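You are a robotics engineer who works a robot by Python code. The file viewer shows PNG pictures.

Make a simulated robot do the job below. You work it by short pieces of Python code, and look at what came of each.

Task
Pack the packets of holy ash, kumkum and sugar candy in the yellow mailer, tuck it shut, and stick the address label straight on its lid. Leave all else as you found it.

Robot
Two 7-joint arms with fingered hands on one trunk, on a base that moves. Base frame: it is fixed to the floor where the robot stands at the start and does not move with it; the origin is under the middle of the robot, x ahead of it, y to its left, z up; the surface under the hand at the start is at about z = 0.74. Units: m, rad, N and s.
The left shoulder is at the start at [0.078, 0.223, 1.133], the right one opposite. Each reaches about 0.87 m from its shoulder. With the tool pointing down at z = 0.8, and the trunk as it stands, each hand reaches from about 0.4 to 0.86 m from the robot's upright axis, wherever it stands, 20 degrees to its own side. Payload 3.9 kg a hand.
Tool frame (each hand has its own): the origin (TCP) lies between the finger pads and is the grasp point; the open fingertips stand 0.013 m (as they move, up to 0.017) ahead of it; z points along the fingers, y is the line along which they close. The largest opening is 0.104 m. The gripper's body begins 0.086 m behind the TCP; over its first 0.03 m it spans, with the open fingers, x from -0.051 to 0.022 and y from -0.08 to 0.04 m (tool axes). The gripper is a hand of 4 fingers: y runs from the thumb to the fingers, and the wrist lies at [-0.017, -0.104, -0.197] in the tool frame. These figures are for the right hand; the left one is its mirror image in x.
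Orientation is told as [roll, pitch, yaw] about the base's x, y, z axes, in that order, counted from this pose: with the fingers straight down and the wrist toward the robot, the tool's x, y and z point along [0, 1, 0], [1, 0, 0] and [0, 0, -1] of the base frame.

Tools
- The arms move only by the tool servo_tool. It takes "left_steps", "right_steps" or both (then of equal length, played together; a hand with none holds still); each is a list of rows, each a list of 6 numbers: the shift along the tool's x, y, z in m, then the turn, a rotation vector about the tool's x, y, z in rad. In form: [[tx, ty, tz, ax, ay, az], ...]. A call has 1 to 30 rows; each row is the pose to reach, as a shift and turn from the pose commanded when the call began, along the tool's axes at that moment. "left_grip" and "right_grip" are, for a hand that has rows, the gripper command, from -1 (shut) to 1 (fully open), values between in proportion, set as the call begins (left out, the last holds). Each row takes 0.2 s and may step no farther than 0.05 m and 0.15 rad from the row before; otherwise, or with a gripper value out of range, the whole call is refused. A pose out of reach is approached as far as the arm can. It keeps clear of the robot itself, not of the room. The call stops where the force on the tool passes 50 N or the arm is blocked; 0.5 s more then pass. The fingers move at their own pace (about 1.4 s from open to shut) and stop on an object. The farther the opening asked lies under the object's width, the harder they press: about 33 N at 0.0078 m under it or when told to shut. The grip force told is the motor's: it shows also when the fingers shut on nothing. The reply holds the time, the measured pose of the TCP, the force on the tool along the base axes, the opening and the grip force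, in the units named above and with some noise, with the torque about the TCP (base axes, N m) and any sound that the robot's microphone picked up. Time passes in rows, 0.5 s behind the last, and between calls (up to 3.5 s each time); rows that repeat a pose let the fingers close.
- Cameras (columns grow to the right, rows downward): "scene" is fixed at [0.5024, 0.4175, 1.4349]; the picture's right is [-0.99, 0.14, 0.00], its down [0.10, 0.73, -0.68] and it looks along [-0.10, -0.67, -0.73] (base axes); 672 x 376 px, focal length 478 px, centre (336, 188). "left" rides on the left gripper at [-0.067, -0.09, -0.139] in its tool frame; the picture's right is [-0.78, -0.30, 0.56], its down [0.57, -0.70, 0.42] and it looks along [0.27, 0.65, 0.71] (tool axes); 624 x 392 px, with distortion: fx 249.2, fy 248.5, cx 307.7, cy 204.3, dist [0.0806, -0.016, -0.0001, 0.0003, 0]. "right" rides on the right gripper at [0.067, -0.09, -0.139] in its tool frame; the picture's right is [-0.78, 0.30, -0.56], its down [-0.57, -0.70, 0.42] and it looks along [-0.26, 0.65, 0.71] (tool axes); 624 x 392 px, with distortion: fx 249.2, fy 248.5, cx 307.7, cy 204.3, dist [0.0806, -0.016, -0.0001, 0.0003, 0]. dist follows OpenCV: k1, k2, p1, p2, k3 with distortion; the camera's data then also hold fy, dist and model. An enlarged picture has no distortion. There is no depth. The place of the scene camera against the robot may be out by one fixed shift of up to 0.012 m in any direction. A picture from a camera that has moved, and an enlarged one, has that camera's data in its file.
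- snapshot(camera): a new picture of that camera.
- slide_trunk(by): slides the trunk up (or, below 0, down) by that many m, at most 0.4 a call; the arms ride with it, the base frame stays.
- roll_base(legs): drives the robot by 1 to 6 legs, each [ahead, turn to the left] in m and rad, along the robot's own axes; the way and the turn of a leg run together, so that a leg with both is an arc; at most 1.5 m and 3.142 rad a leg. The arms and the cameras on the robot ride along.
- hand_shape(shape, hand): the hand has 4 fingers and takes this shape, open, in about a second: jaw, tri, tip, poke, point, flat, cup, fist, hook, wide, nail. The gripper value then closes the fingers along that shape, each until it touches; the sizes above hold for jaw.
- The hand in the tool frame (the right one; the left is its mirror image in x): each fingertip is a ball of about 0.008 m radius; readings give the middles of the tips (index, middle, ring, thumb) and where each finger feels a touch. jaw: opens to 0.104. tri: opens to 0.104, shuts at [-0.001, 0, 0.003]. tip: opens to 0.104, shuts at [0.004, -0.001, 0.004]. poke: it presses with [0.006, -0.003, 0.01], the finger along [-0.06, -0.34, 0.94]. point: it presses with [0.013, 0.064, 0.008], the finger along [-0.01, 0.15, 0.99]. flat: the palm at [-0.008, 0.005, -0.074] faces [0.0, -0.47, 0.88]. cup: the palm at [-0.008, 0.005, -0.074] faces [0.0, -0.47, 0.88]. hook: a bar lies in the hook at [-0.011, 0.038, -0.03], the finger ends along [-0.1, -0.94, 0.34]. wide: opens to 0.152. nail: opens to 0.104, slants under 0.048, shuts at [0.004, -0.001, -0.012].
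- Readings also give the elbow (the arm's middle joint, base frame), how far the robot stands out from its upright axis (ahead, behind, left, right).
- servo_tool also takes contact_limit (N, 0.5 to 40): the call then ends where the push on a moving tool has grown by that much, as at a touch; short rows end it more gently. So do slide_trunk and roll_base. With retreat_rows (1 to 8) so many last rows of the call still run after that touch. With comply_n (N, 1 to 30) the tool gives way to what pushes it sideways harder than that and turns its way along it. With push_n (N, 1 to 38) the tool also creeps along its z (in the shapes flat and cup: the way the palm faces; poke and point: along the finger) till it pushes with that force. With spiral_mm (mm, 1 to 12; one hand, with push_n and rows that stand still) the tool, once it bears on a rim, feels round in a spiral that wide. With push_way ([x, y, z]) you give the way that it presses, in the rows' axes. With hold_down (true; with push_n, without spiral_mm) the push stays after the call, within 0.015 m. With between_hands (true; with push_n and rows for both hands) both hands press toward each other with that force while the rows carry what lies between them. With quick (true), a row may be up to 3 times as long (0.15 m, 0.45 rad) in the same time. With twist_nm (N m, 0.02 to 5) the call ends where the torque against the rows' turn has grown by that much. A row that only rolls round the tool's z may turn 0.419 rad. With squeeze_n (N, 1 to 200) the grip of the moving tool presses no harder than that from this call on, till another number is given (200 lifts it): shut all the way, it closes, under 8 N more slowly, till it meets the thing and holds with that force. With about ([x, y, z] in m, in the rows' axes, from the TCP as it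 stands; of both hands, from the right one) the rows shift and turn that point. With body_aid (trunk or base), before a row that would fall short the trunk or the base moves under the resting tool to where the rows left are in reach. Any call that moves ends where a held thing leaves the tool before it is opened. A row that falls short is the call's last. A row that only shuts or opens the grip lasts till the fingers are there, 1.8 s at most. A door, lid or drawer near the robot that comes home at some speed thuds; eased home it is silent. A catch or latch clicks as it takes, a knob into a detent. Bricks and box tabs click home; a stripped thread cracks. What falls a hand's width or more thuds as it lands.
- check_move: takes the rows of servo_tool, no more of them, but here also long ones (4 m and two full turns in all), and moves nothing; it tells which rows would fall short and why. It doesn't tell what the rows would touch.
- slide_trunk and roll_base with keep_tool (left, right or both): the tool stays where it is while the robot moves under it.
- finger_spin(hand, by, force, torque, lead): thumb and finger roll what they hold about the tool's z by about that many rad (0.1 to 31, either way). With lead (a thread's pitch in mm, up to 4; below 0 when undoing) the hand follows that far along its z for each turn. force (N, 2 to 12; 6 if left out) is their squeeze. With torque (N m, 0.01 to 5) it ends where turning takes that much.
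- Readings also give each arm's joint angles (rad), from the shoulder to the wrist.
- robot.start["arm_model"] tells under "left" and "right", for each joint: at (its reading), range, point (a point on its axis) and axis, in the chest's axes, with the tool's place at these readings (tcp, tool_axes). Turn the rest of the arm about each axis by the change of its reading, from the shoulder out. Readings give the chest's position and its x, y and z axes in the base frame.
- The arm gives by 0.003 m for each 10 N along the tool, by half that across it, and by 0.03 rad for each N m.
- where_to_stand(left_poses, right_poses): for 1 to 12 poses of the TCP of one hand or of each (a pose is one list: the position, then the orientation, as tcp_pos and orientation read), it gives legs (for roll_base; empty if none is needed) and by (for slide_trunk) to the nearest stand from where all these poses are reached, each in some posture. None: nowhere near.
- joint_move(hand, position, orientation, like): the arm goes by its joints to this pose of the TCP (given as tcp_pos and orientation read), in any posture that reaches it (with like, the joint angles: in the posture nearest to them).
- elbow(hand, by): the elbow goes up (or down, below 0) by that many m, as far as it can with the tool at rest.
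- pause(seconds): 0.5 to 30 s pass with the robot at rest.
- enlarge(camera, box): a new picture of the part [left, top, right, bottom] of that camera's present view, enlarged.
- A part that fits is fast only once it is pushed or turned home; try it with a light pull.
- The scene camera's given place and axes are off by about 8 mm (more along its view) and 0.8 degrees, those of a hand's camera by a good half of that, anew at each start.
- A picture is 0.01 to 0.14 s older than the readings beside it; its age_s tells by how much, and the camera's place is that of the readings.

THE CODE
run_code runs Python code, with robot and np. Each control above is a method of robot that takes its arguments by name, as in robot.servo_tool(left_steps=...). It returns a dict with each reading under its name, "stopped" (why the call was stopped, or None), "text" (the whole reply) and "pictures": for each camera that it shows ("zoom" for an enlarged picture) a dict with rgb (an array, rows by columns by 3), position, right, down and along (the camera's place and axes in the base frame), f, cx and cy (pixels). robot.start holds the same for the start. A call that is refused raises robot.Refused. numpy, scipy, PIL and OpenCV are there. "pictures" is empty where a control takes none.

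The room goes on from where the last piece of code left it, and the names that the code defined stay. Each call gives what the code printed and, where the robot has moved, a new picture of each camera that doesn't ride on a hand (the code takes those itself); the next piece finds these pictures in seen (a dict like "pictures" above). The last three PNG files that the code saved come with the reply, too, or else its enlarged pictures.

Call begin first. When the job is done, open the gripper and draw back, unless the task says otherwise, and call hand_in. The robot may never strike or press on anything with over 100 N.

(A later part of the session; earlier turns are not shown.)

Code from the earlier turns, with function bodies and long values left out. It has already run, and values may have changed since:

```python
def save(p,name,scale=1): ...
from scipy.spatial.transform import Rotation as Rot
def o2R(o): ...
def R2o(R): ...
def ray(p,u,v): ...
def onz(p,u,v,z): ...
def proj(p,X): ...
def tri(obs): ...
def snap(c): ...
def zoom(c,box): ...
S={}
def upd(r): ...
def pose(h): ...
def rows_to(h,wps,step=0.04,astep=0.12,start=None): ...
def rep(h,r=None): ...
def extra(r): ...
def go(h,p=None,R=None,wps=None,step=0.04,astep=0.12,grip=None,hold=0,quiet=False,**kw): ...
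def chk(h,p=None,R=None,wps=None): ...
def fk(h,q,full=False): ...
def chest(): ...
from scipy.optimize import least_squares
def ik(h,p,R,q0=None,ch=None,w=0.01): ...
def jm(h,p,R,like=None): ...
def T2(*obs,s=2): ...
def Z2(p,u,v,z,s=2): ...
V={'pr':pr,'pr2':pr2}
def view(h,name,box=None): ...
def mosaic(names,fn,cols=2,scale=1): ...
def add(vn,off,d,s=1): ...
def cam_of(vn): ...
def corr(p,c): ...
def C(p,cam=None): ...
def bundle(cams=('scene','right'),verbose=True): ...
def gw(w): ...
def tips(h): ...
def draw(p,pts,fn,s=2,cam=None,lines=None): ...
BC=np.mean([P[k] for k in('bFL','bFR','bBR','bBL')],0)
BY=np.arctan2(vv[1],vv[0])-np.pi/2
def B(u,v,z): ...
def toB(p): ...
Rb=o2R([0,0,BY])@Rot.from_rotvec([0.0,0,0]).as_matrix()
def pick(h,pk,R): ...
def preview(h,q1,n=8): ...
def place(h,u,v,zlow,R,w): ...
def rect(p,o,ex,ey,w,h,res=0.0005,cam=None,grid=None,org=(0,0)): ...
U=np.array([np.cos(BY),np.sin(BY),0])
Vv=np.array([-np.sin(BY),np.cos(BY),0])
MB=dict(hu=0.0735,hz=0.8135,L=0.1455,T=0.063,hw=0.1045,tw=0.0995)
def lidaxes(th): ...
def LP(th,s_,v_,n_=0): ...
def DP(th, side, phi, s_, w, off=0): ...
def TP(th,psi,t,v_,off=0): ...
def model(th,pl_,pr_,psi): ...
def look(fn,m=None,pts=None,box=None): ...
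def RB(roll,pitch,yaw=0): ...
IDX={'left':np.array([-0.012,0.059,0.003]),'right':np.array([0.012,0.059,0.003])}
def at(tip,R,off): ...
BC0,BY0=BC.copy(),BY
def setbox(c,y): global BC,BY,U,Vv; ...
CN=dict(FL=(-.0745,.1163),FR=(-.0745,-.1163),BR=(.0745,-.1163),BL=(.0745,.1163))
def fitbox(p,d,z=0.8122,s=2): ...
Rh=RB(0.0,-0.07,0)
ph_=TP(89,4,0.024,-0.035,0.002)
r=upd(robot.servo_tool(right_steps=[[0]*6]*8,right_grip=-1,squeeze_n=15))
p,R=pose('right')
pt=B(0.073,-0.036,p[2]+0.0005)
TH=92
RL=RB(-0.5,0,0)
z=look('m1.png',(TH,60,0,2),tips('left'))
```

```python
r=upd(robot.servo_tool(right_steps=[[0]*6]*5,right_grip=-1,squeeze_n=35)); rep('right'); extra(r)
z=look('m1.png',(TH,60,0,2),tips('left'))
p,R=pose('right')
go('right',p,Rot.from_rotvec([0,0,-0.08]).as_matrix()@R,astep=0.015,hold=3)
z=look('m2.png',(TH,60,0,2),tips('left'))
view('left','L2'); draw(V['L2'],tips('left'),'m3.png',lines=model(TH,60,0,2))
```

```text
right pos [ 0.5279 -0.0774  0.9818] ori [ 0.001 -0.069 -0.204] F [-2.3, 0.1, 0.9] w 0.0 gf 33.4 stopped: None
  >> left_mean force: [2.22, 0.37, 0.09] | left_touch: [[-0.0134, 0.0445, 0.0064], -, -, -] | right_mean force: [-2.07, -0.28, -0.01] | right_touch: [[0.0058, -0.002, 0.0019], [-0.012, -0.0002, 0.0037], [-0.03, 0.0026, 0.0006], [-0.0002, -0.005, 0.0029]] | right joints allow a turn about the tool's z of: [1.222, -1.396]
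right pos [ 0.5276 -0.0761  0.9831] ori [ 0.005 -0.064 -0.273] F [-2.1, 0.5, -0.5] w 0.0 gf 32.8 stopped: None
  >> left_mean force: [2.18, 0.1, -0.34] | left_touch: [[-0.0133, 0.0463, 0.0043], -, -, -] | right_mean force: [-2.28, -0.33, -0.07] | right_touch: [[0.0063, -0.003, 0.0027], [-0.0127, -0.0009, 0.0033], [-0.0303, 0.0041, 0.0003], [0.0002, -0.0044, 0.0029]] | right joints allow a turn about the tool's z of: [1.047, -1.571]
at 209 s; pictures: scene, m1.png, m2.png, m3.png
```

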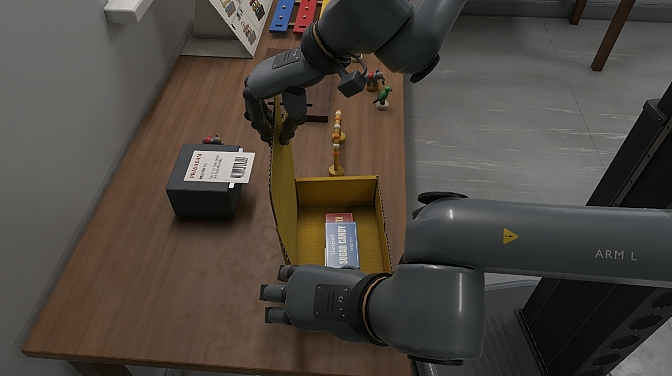

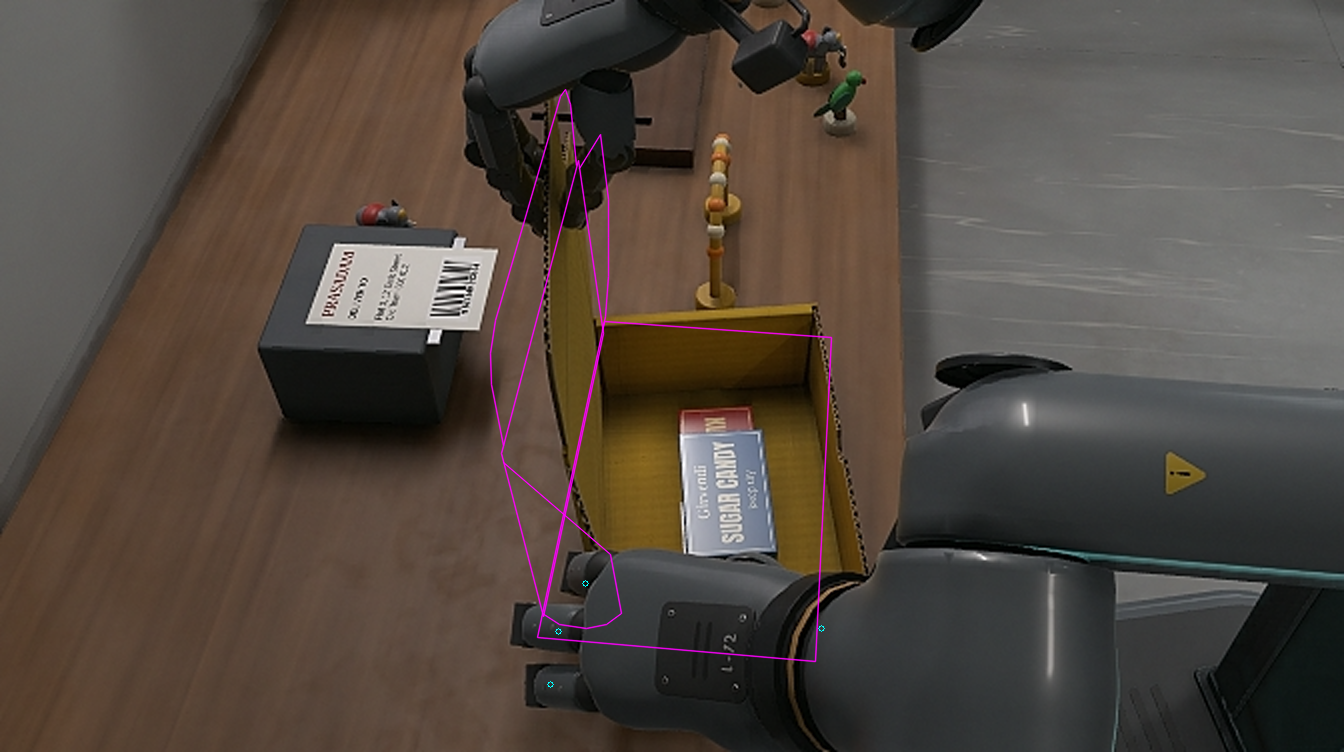

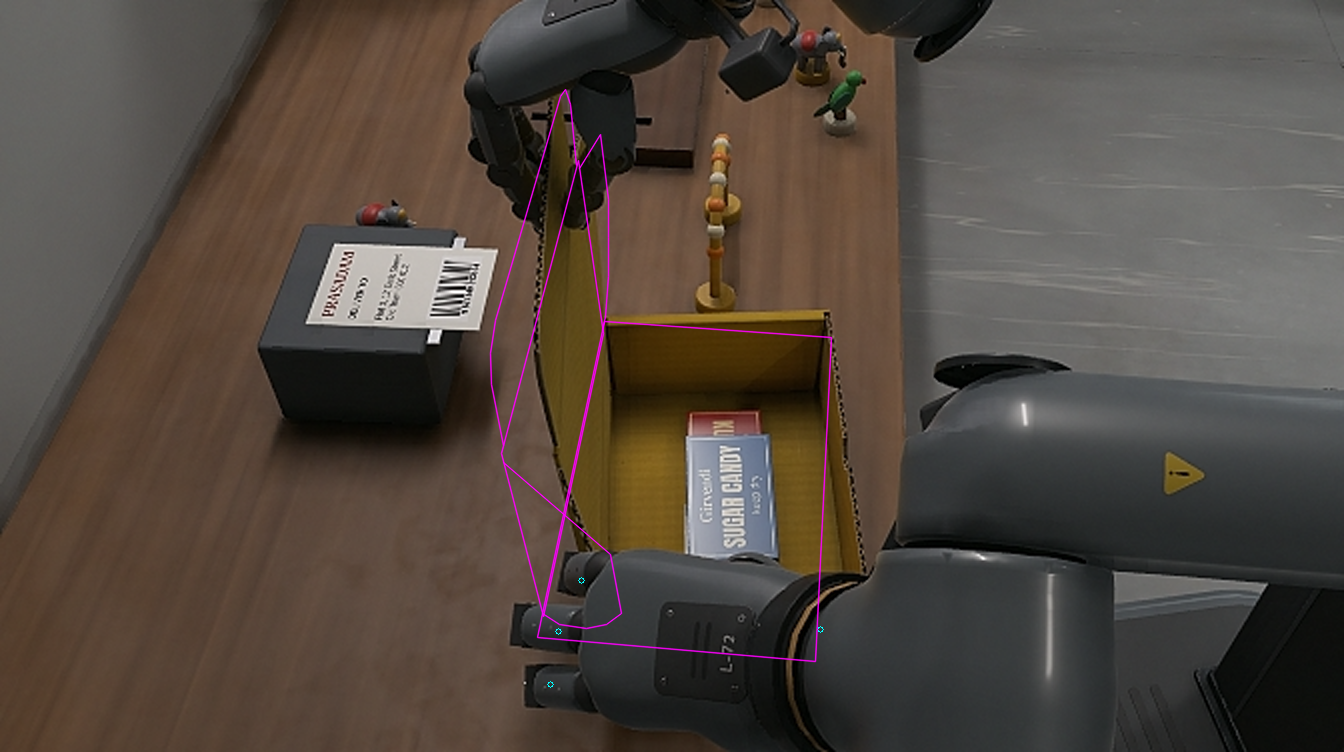

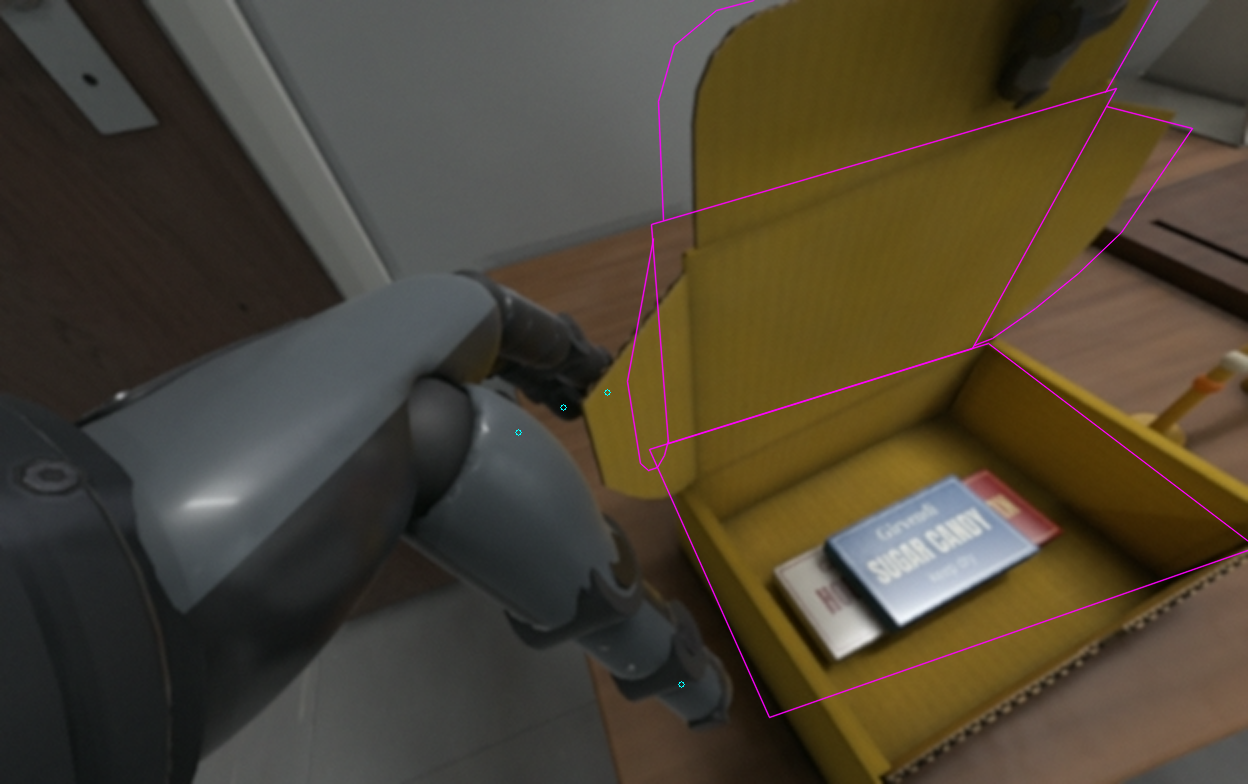

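```python
ST=dict(th=92.,pl=25.,pr=0.,psi=2.)
def keypts():
    th,a,b,psi=ST['th'],ST['pl'],ST['pr'],ST['psi']
    d={k:B(*v,0.8122) for k,v in CN.items()}
    d.update(TL=LP(th,MB['L'],MB['hw']),TR=LP(th,MB['L'],-MB['hw']),L1=DP(th,1,a,0.115,0.061),L2=DP(th,1,a,0.062,0.061),R1=DP(th,-1,b,0.115,0.061),R2=DP(th,-1,b,0.062,0.061),
      HL=LP(th,0,MB['hw']),HR=LP(th,0,-MB['hw']),KL=TP(th,psi,0.063,0.08),KR=TP(th,psi,0.063,-0.08),KLs=TP(th,psi,0.043,0.0995),KRs=TP(th,psi,0.043,-0.0995),
      FLb=B(-.0745,.1163,0.743),FRb=B(-.0745,-.1163,0.743),BLb=B(.0745,.1163,0.743),BRb=B(.0745,-.1163,0.743))
    return d
def fitall(obs,free=('th','pl','pr','psi'),s=2,box=True):
    x0=np.r_[BC[0],BC[1],BY,[np.radians(ST[k]) for k in free]]
    cams=[(C(p),d) for p,d in obs]
    def f(x):
        setbox(x[:2],x[2])
        for k,v in zip(free,x[3:]): ST[k]=float(np.degrees(v))
        K=keypts(); res=[]
        for q,d in cams:
            for k,(u,v) in d.items():
                dist=np.linalg.norm(K[k]-q['position'])
                res+=list((proj(q,K[k])[0]-((np.array([u,v])+.5)/s-.5))/q['f']*dist*1000)
        return np.r_[res,(x-x0)*np.r_[[10 if box else 1e5]*2,1 if box else 1e4,[1]*len(free)]]
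    r=least_squares(f,x0,loss='soft_l1',f_scale=1.5); res=f(r.x)
    print('box',BC[:2],round(BY,4),'moved',BC[:2]-BC0[:2],round(np.degrees(BY-BY0),1),{k:round(v,1) for k,v in ST.items()},'res mm',np.round(res[:-len(x0)],1))
def M(): return (ST['th'],ST['pl'],ST['pr'],ST['psi'])
fitall([(V['L2'],dict(TL=(684,252),L1=(583,402),L2=(604,484),TR=(1110,82),R1=(1173,114))),(z,dict(FR=(829,312),BR=(607,317),TL=(555,452)))],free=('th','pl'))
draw(V['L2'],tips('left'),'m3.png',lines=model(*M())); draw(z,tips('left'),'m2.png',lines=model(*M()))
def toFlap(p,side):
    o,s,n=lidaxes(ST['th']); d=np.array(p)-o; a=side*(d@Vv)-MB['hw']; b=d@n
    ph=np.radians(ST['pl' if side>0 else 'pr']); return np.array([d@s,a*np.cos(ph)+b*np.sin(ph),a*np.sin(ph)-b*np.cos(ph)])
print([toFlap(t,1) for t in tips('left')],S['left_fingertips'])
```

```text
box [ 0.4421 -0.0338] -0.105 moved [-0.0241 -0.0075] 6.8 {'th': 94.4, 'pl': 21.0, 'pr': 0.0, 'psi': 2.0} res mm [-0.2 -0.   0.  -0.9  0.8 -0.4  0.7  2.2 -1.1  4.7  1.  -0.6 -1.1  0.3
  0.1 -0.8]
[array([0.0996, 0.043 , 0.0092]), array([0.0896, 0.0548, 0.0273]), array([0.0822, 0.0743, 0.0391]), array([ 0.0892,  0.1059, -0.0818])] [[-0.0106, 0.0505, 0.0042], [0.0113, 0.0599, 0.0047], [0.0349, 0.0603, 0.0006], [0.0004, -0.06, 0.0003]]
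at 209 s; pictures: m3.png, m2.png
```

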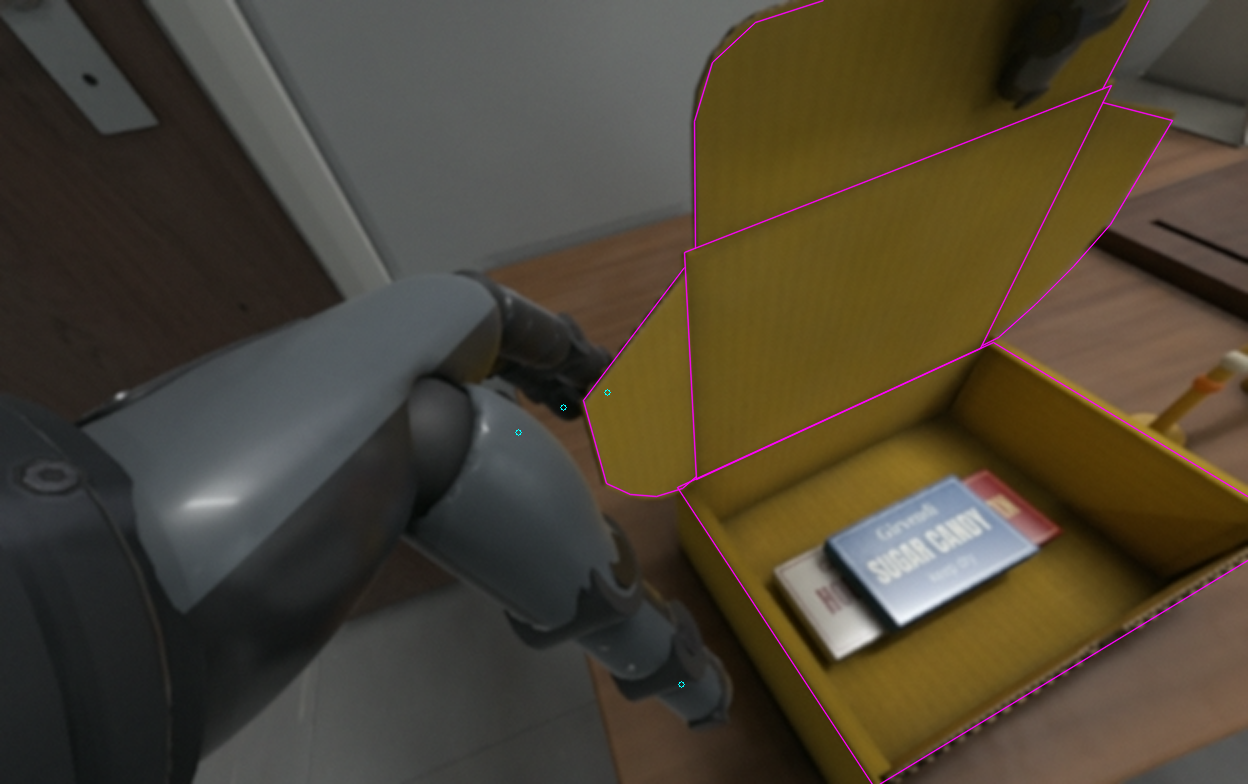

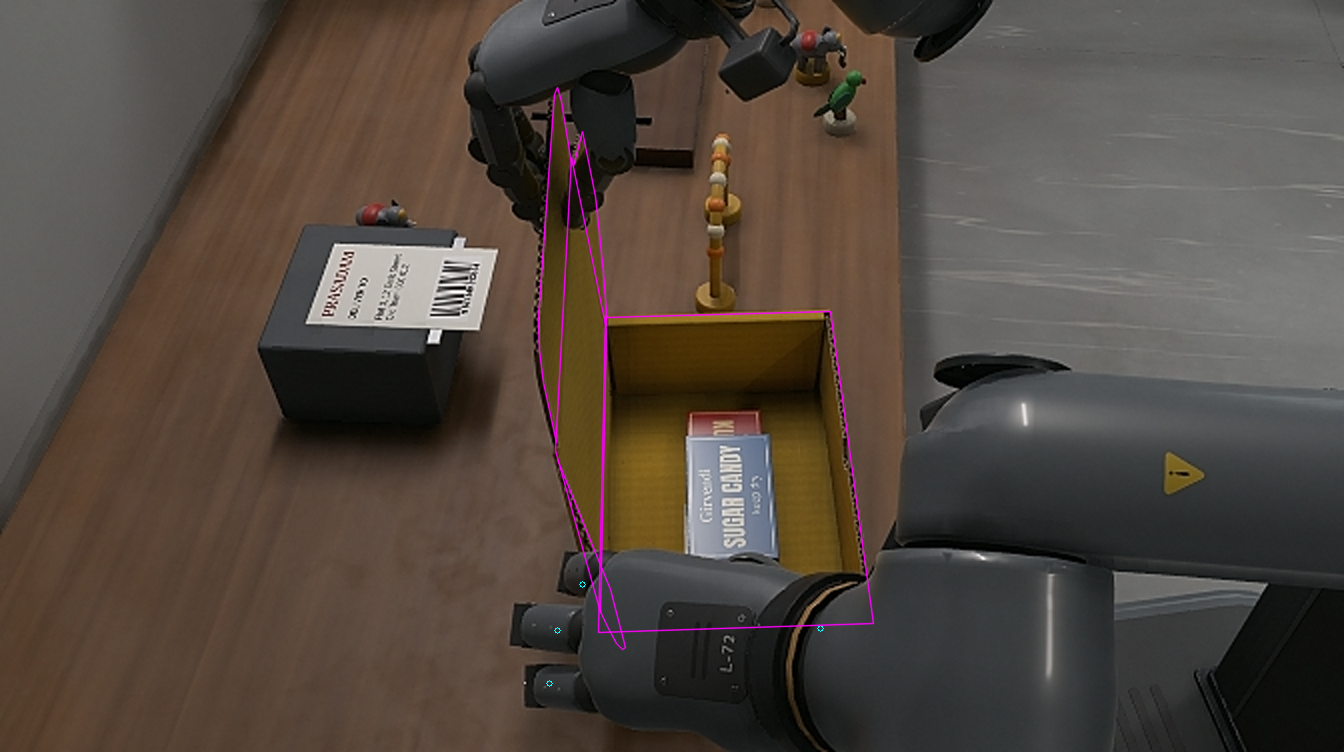

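```python
def tipoff(h): return np.array(S[h+'_fingertips'][0])
RLc=pose('left')[1]
off=tipoff('left')
go('left',wps=[at(DP(ST['th'],1,ph,0.10,0.046,0.009),RLc,off) for ph in range(25,66,8)],step=0.006,hold=3,contact_limit=6)
z=look('m1.png',(ST['th'],65,0,2),tips('left'))
view('left','L2'); draw(V['L2'],tips('left'),'m3.png',lines=model(ST['th'],65,0,2))
```

```text
left pos [0.4538 0.116  0.9133] ori [-0.499 -0.002 -0.241] F [3.6, 1.4, 0.2] w 0.1004 gf 0.1 stopped: None
  >> left_mean force: [3.17, 1.28, -0.35] | left_touch: [[-0.0161, 0.0462, 0.0063], -, -, -] | right_mean force: [-3.03, -0.9, 0.04] | right_touch: [[0.0061, -0.0017, 0.0017], [-0.0117, 0.0012, 0.0035], [-0.0312, 0.006, 0.0003], [-0.0003, -0.0048, 0.0034]] | left joints allow a turn about the tool's z of: [2.967, -0.873]
at 212 s; pictures: scene, m1.png, m3.png
```

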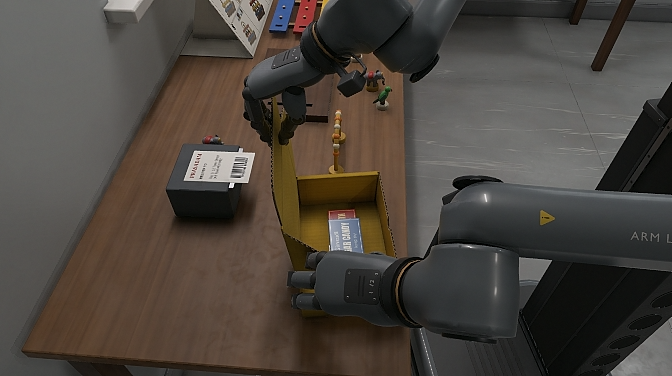

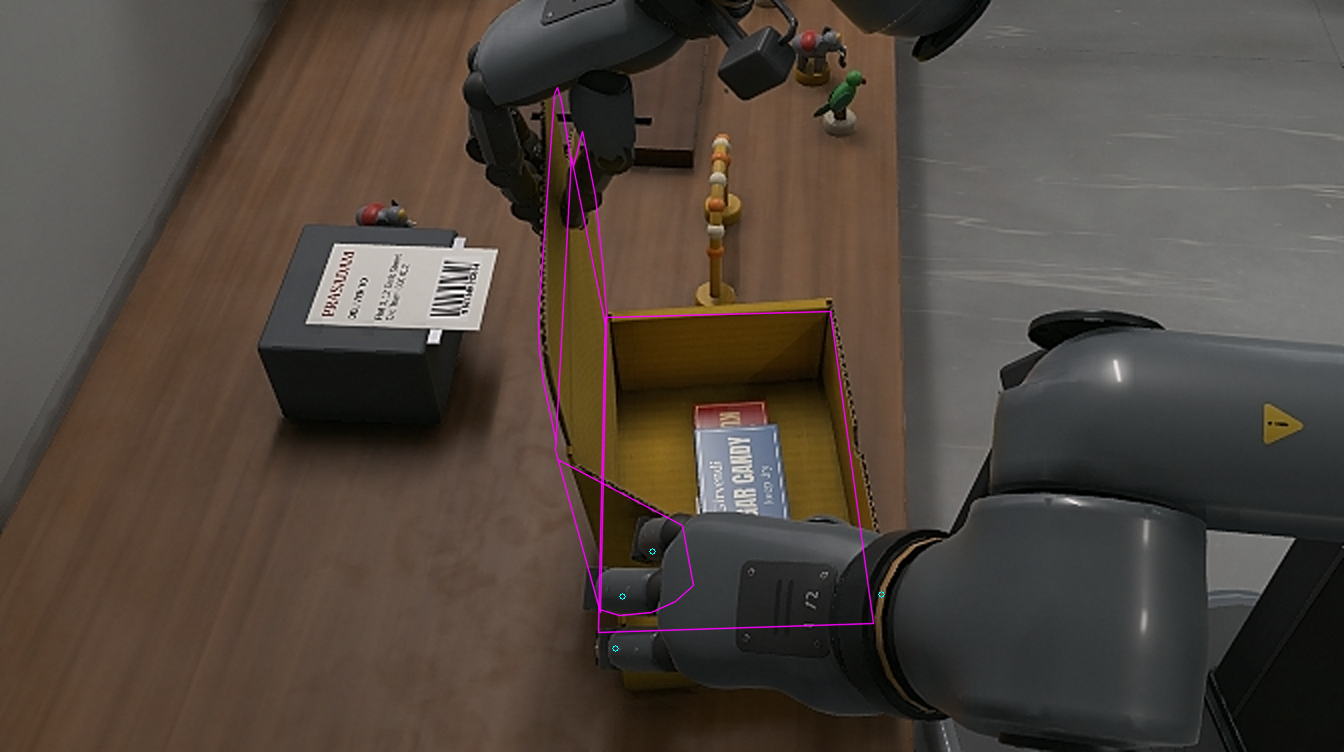

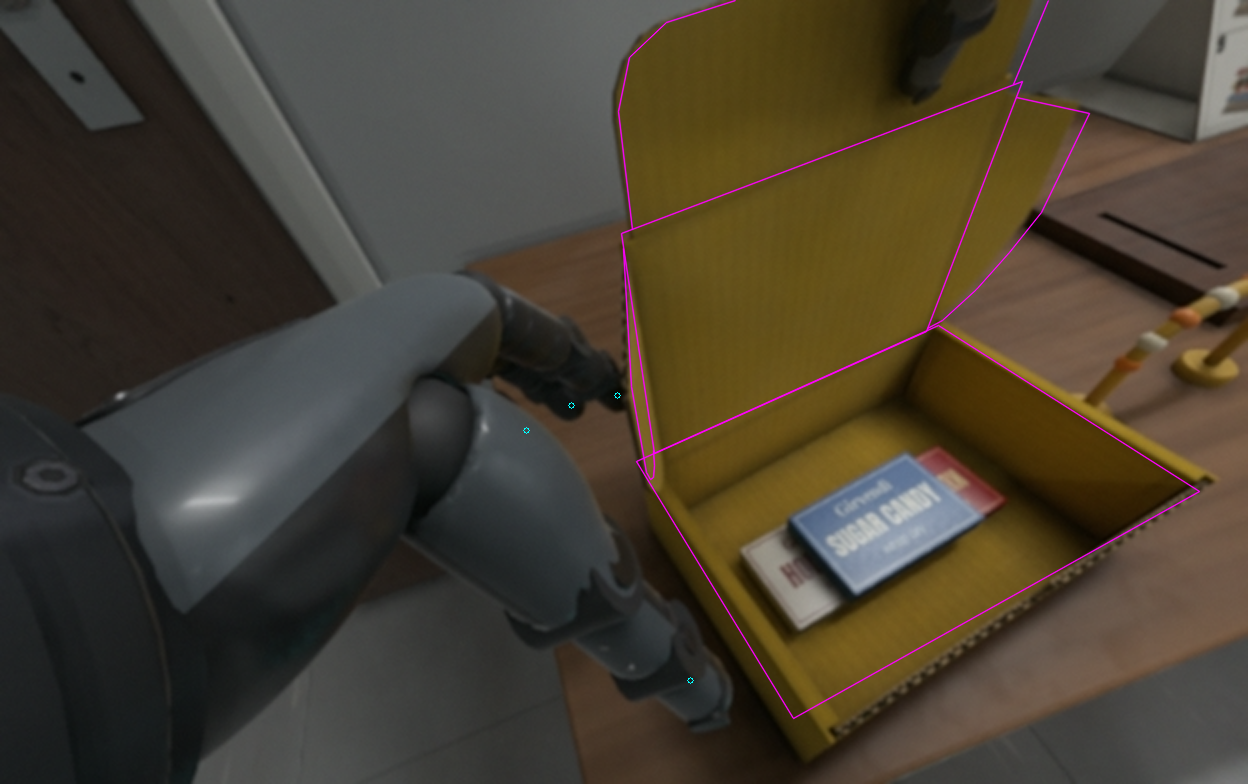

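```python
ST['pl']=58
fitall([(V['L2'],dict(TL=(626,237),TR=(1012,76),R1=(1080,108),FR=(1217,480),FL=(803,750))),(z,dict(FR=(831,299),BR=(610,313),TL=(568,450),L1=(672,516)))],free=('th','pl'))
print([toFlap(t,1) for t in tips('left')])
off=tipoff('left'); w0=toFlap(tips('left')[0],1)[1]
phs=np.linspace(ST['pl']+6,108,7)
go('left',wps=[at(DP(ST['th'],1,ph,0.10,w0+(0.036-w0)*(i+1)/7,0.009),RLc,off) for i,ph in enumerate(phs)],step=0.006,hold=3,contact_limit=6)
z=look('m1.png',(ST['th'],108,0,2),tips('left'))
view('left','L2'); draw(V['L2'],tips('left'),'m3.png',lines=model(ST['th'],108,0,2))
```

```text
box [ 0.4353 -0.0393] -0.0666 moved [-0.0309 -0.0131] 9.0 {'th': 97.8, 'pl': 62.3, 'pr': 0.0, 'psi': 2.0} res mm [ 1.1 -1.1  0.5  1.7 -1.1  1.4 -0.3  5.  14.3 -7.7  0.4  1.5 -1.3  0.5
 -4.2 -1.5  7.6  0.9]
[array([0.097 , 0.0445, 0.0123]), array([0.0889, 0.0378, 0.035 ]), array([0.0818, 0.0434, 0.0572]), array([ 0.0814,  0.15  , -0.0084])]
left pos [0.4478 0.0832 0.9163] ori [-0.502  0.    -0.241] F [0.6, -0.2, 1.0] w 0.1012 gf 0.1 stopped: None
  >> left_mean force: [-0.11, 1.15, -0.34] | right_mean force: [-0.41, -0.98, 0.35] | right_touch: [[0.0075, 0.0019, 0.0025], [-0.0095, -0.0005, 0.002], [-0.0289, -0.0034, -0.0041], [0.0019, -0.0022, 0.0023]] | left joints allow a turn about the tool's z of: [3.142, -0.524]
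at 215 s; pictures: scene, m1.png, m3.png
```

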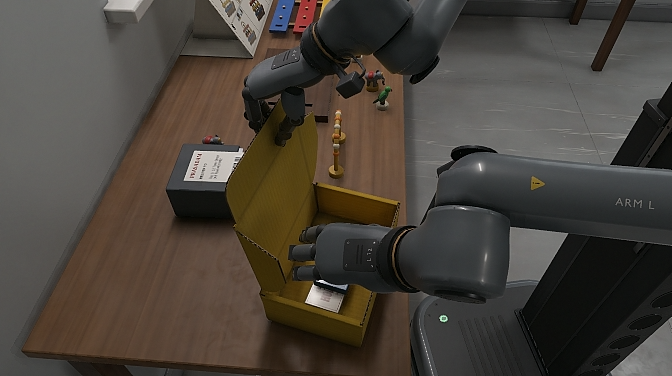

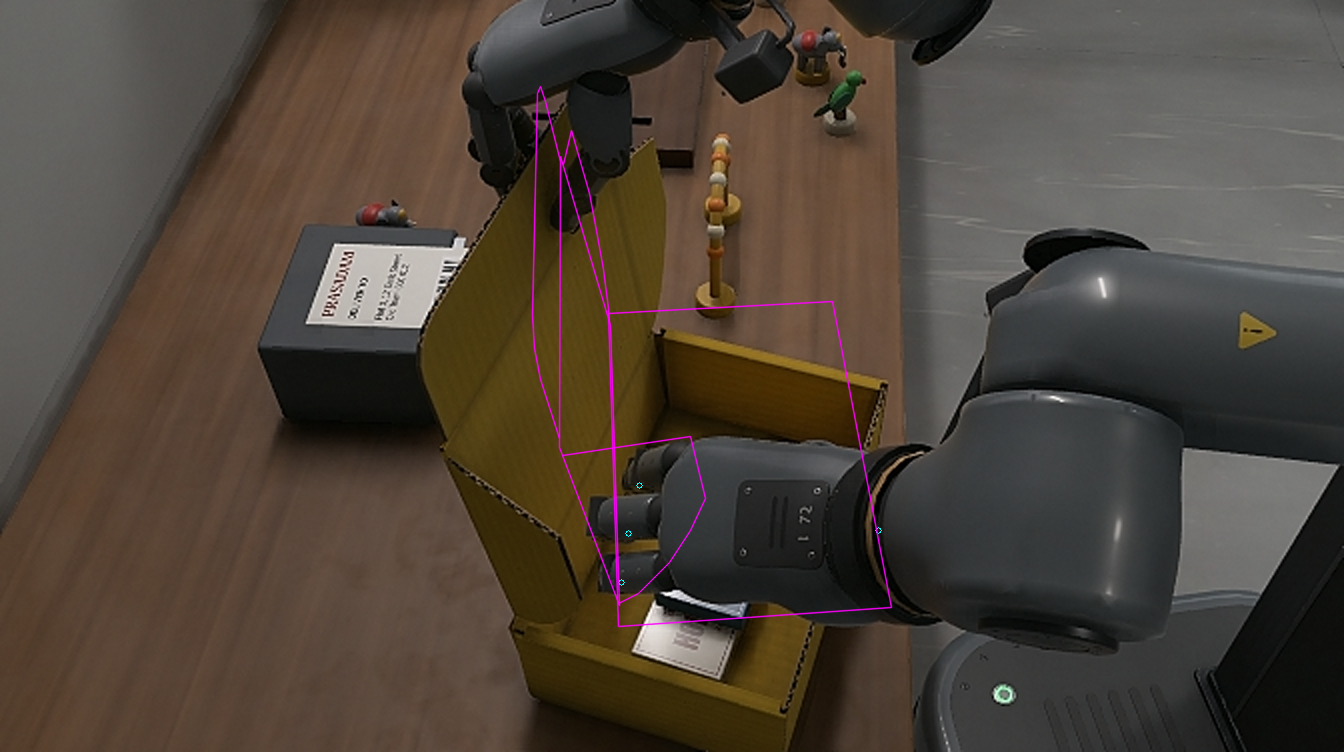

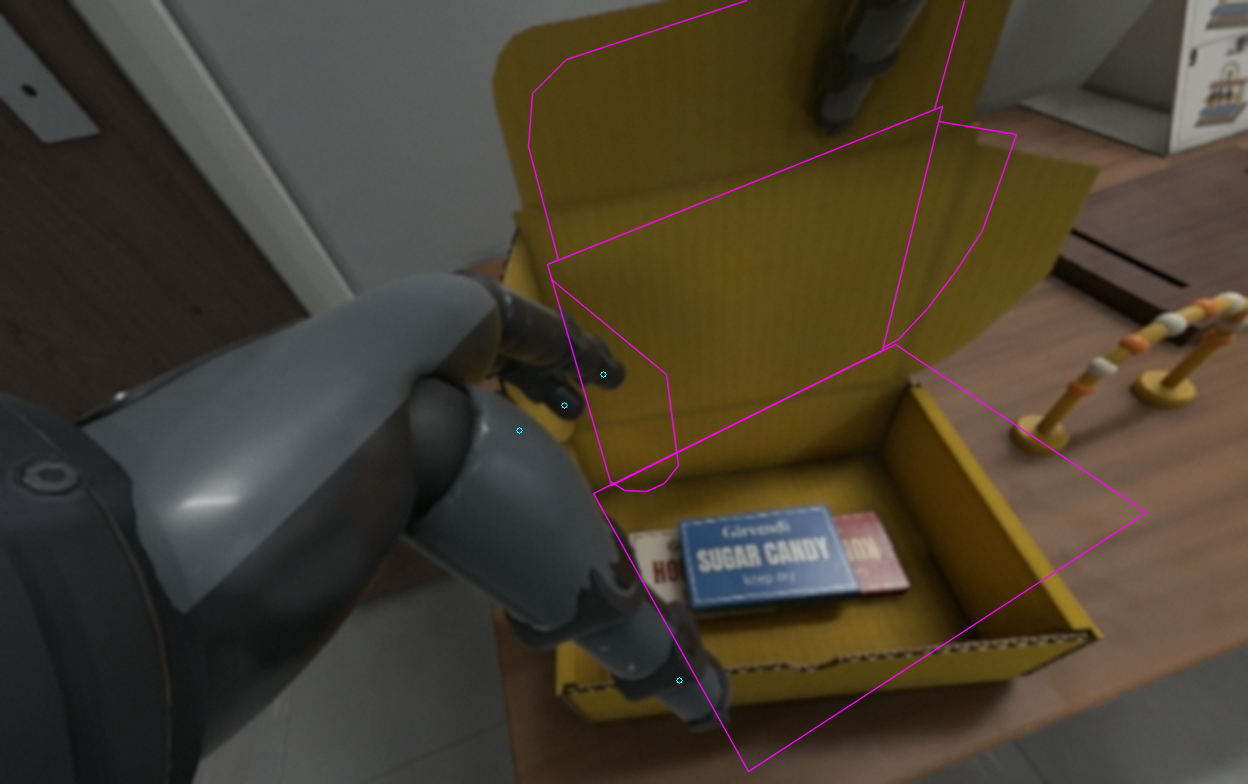

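```python
setbox([0.45,-0.01],-0.5); ST.update(th=95,pl=60)
fitall([(V['L2'],dict(TL=(515,214),TR=(978,123),R1=(1099,168),FR=(1101,637),FL=(556,692))),(z,dict(FR=(888,382),BR=(660,329),TL=(443,448),L1=(560,538),L2=(580,597),BL=(510,628),FL=(786,716),R1=(652,139)))],free=('th','pl'))
draw(V['L2'],tips('left'),'m3.png',lines=model(*M())); draw(z,tips('left'),'m2.png',lines=model(*M()))
print([toFlap(t,1) for t in tips('left')],toB(tips('left')))
r=upd(robot.pause(seconds=2)); rep('left');rep('right'); extra(r)
```

```text
box [ 0.4513 -0.0028] -0.455 moved [-0.0149  0.0234] -13.2 {'th': 100.8, 'pl': 70.1, 'pr': 0.0, 'psi': 2.0} res mm [ 3.9 -3.4  0.7  4.2 -3.3  6.6 -6.5 -1.3  3.1 -2.  -0.4  1.2  2.6  1.
  0.9 -3.3 -2.2 -1.6  2.   1.4  6.2  3.1  1.1 -1.7  1.1  1.4]
[array([ 0.0938,  0.0589, -0.0517]), array([ 0.0809,  0.0664, -0.0333]), array([ 0.0725,  0.0767, -0.0133]), array([ 0.0683,  0.1637, -0.1032])] [[ 0.0193  0.076   0.9193]
 [ 0.0161  0.0959  0.9067]
 [ 0.0117  0.1181  0.899 ]
 [-0.0995  0.0634  0.9159]]
left pos [0.4479 0.0832 0.9162] ori [-0.5    0.001 -0.243] F [-0.6, 0.6, -0.2] w 0.1012 gf 0.1 stopped: None
right pos [ 0.5285 -0.0763  0.9826] ori [ 0.006 -0.067 -0.288] F [-0.2, -0.3, -0.2] w 0.0 gf 32.7 stopped: None
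  >> left_mean force: [0.02, 0.3, -0.05] | right_mean force: [0.08, 0.13, -0.26] | right_touch: [[0.0074, 0.0019, 0.0031], [-0.0101, 0.0002, 0.0021], [-0.0286, -0.0029, -0.0015], [0.001, -0.002, 0.0036]]
at 217 s; pictures: scene, m3.png, m2.png
```

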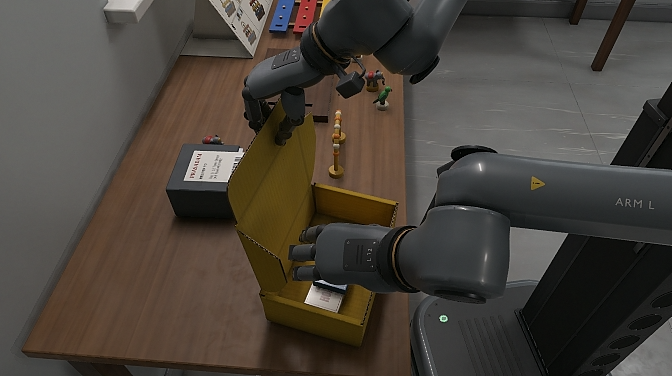

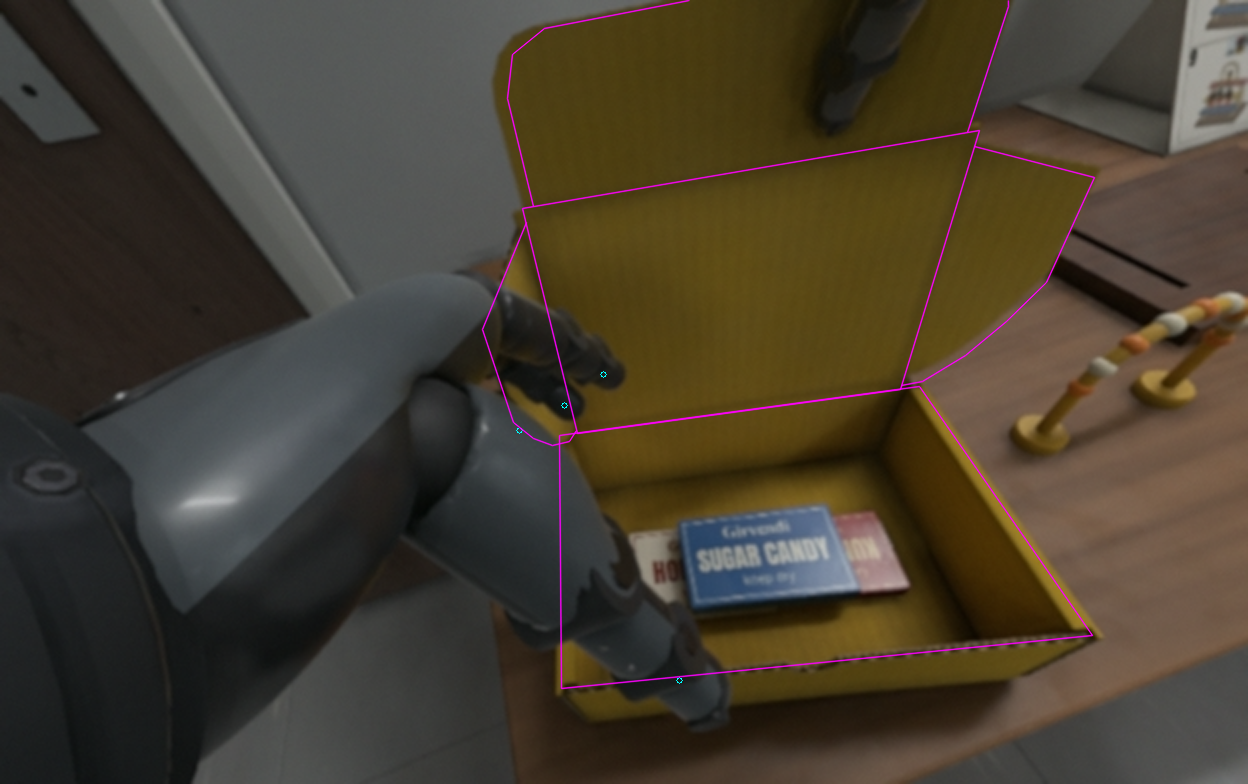

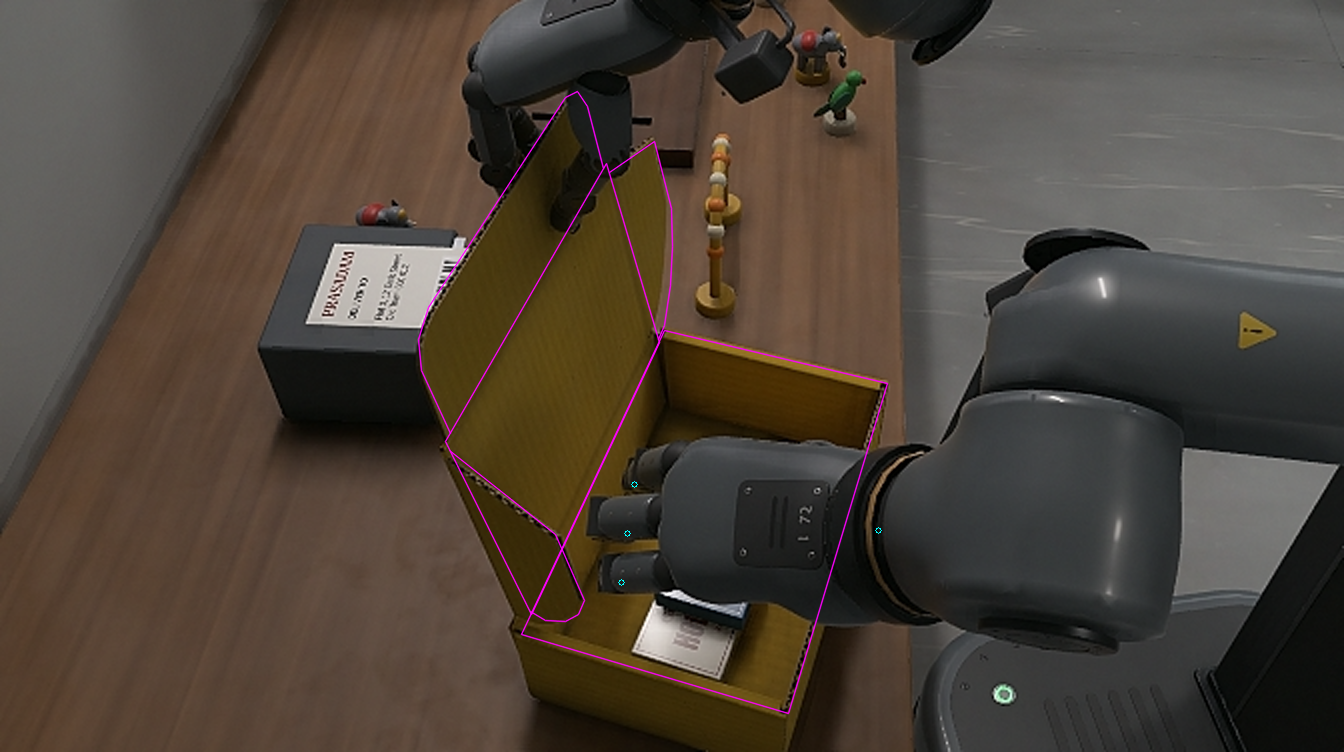

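```python
p,R=pose('left')
go('left',wps=[(p-0.035*U+[0,0,0.0],R),(p-0.045*U+0.06*Vv+[0,0,0.01],R),([0.50,0.33,0.98],R)],step=0.025)
r=upd(robot.servo_tool(right_steps=[[0]*6]*4,right_grip=-1,squeeze_n=12)); rep('right'); extra(r)
z=look('m1.png',M(),tips('right'))
```

```text
left pos [0.5014 0.3295 0.9817] ori [-0.503 -0.001 -0.24 ] F [0.4, 0.8, 0.7] w 0.1012 gf 0.1 stopped: None
  >> right_touch: [[0.0078, 0.0018, 0.0026], [-0.0097, 0.0009, 0.0021], [-0.0293, -0.0019, -0.0021], [0.0, -0.002, 0.0025]] | left joints allow a turn about the tool's z of: [1.222, -3.142]
right pos [ 0.5284 -0.0761  0.9824] ori [ 0.006 -0.067 -0.288] F [-0.1, -0.6, 0.1] w 0.0 gf 12.7 stopped: None
  >> left_mean force: [0.01, 0.17, 0.16] | right_mean force: [-0.01, 0.23, 0.18] | right_touch: [[0.0084, 0.0013, 0.0033], [-0.0101, -0.0009, 0.0016], [-0.0288, -0.004, -0.0011], [-0.001, -0.0034, 0.003]] | right joints allow a turn about the tool's z of: [1.047, -1.571]
at 222 s; pictures: scene, m1.png
```

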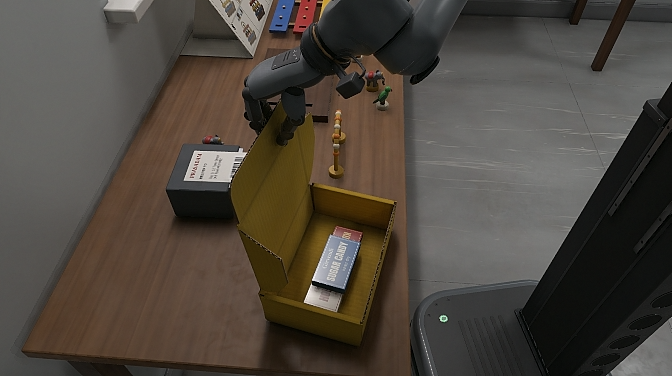

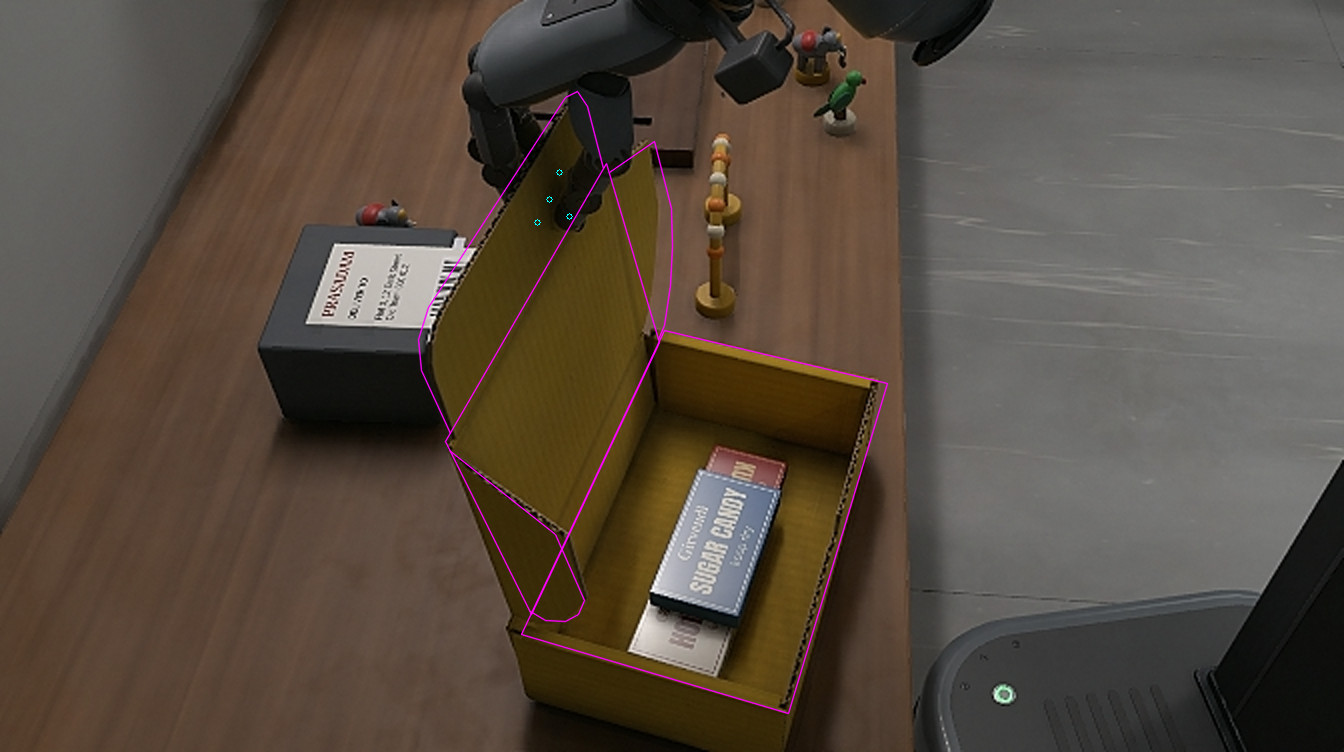

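```python
setbox(BC0,BY0)
p,R=pose('right')
go('right',B(0.092,-0.04,p[2]-0.001),RB(0,-0.05,0.10),step=0.003,astep=0.015,hold=2)
z=look('m1.png',(97,70,0,0),tips('right'))
```

```text
right pos [ 0.5485 -0.084   0.9816] ori [-0.003 -0.058 -0.131] F [-0.4, 0.3, 0.5] w 0.0 gf 12.4 stopped: None
  >> left_mean force: [0.06, -0.44, -0.15] | right_mean force: [-0.33, 0.29, -0.06] | right_touch: [[0.0079, 0.0019, 0.0033], [-0.0098, -0.0018, 0.0018], [-0.0283, -0.0048, -0.0014], [-0.0007, -0.0031, 0.0032]] | right joints allow a turn about the tool's z of: [1.571, -1.222]
at 224 s; pictures: scene, m1.png
```

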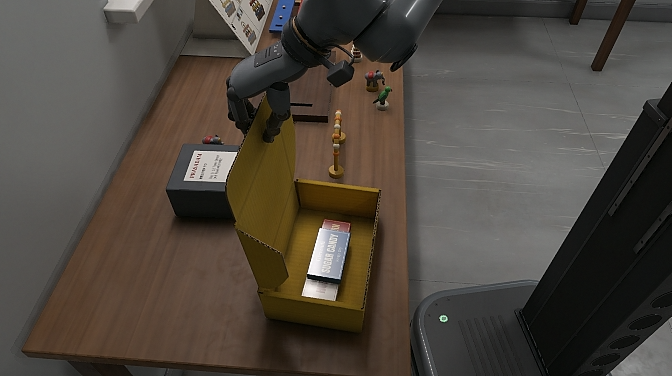

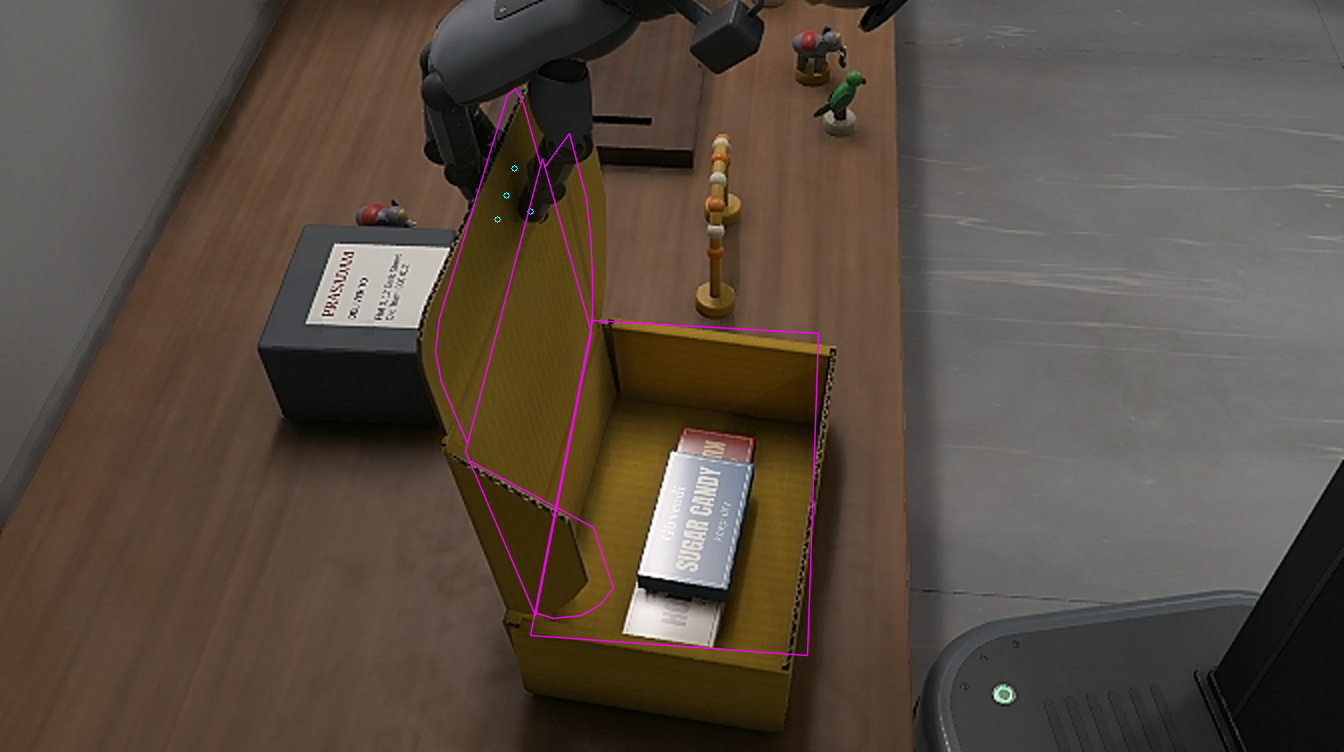

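```python
p,R=pose('right')
go('right',B(0.092,-0.04,p[2]-0.001),RB(0,-0.05,0.17),step=0.003,astep=0.015,hold=1)
p,R=pose('right')
go('right',B(0.08,-0.04,p[2]),R,grip=gw(0.05),step=0.002,hold=3)
go('right',wps=[(B(0.08,-0.04,1.07),R),(B(0.0,-0.28,1.07),Rb)],step=0.03)
z=look('m1.png',(92,70,0,0))
view('left','L4'); draw(V['L4'],None,'m3.png',lines=model(92,70,0,0))
view('right','R4'); draw(V['R4'],None,'m2.png',lines=model(92,70,0,0))
```

```text
right pos [ 0.5449 -0.0884  0.982 ] ori [-0.001 -0.047 -0.052] F [-0.1, 0.8, 0.0] w 0.0 gf 11.9 stopped: None
  >> right_touch: [[0.0081, 0.0018, 0.0037], [-0.0095, -0.0015, 0.0019], -, [-0.0011, -0.0032, 0.003]] | right joints allow a turn about the tool's z of: [1.571, -1.222]
right pos [ 0.5357 -0.0841  0.9807] ori [-0.001 -0.044 -0.05 ] F [0.9, -0.4, -0.4] w 0.0496 gf 0.0 stopped: None
  >> left_mean force: [-0.51, 0.04, 0.08] | right_mean force: [0.19, 0.01, 0.2] | right joints allow a turn about the tool's z of: [1.571, -1.222]
right pos [ 0.4022 -0.2969  1.0703] ori [ 0.003 -0.004 -0.22 ] F [0.0, 0.0, 0.1] w 0.0494 gf 0.1 stopped: None
  >> right joints allow a turn about the tool's z of: [1.222, -0.873]
at 232 s; pictures: scene, m1.png, m3.png, m2.png
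```

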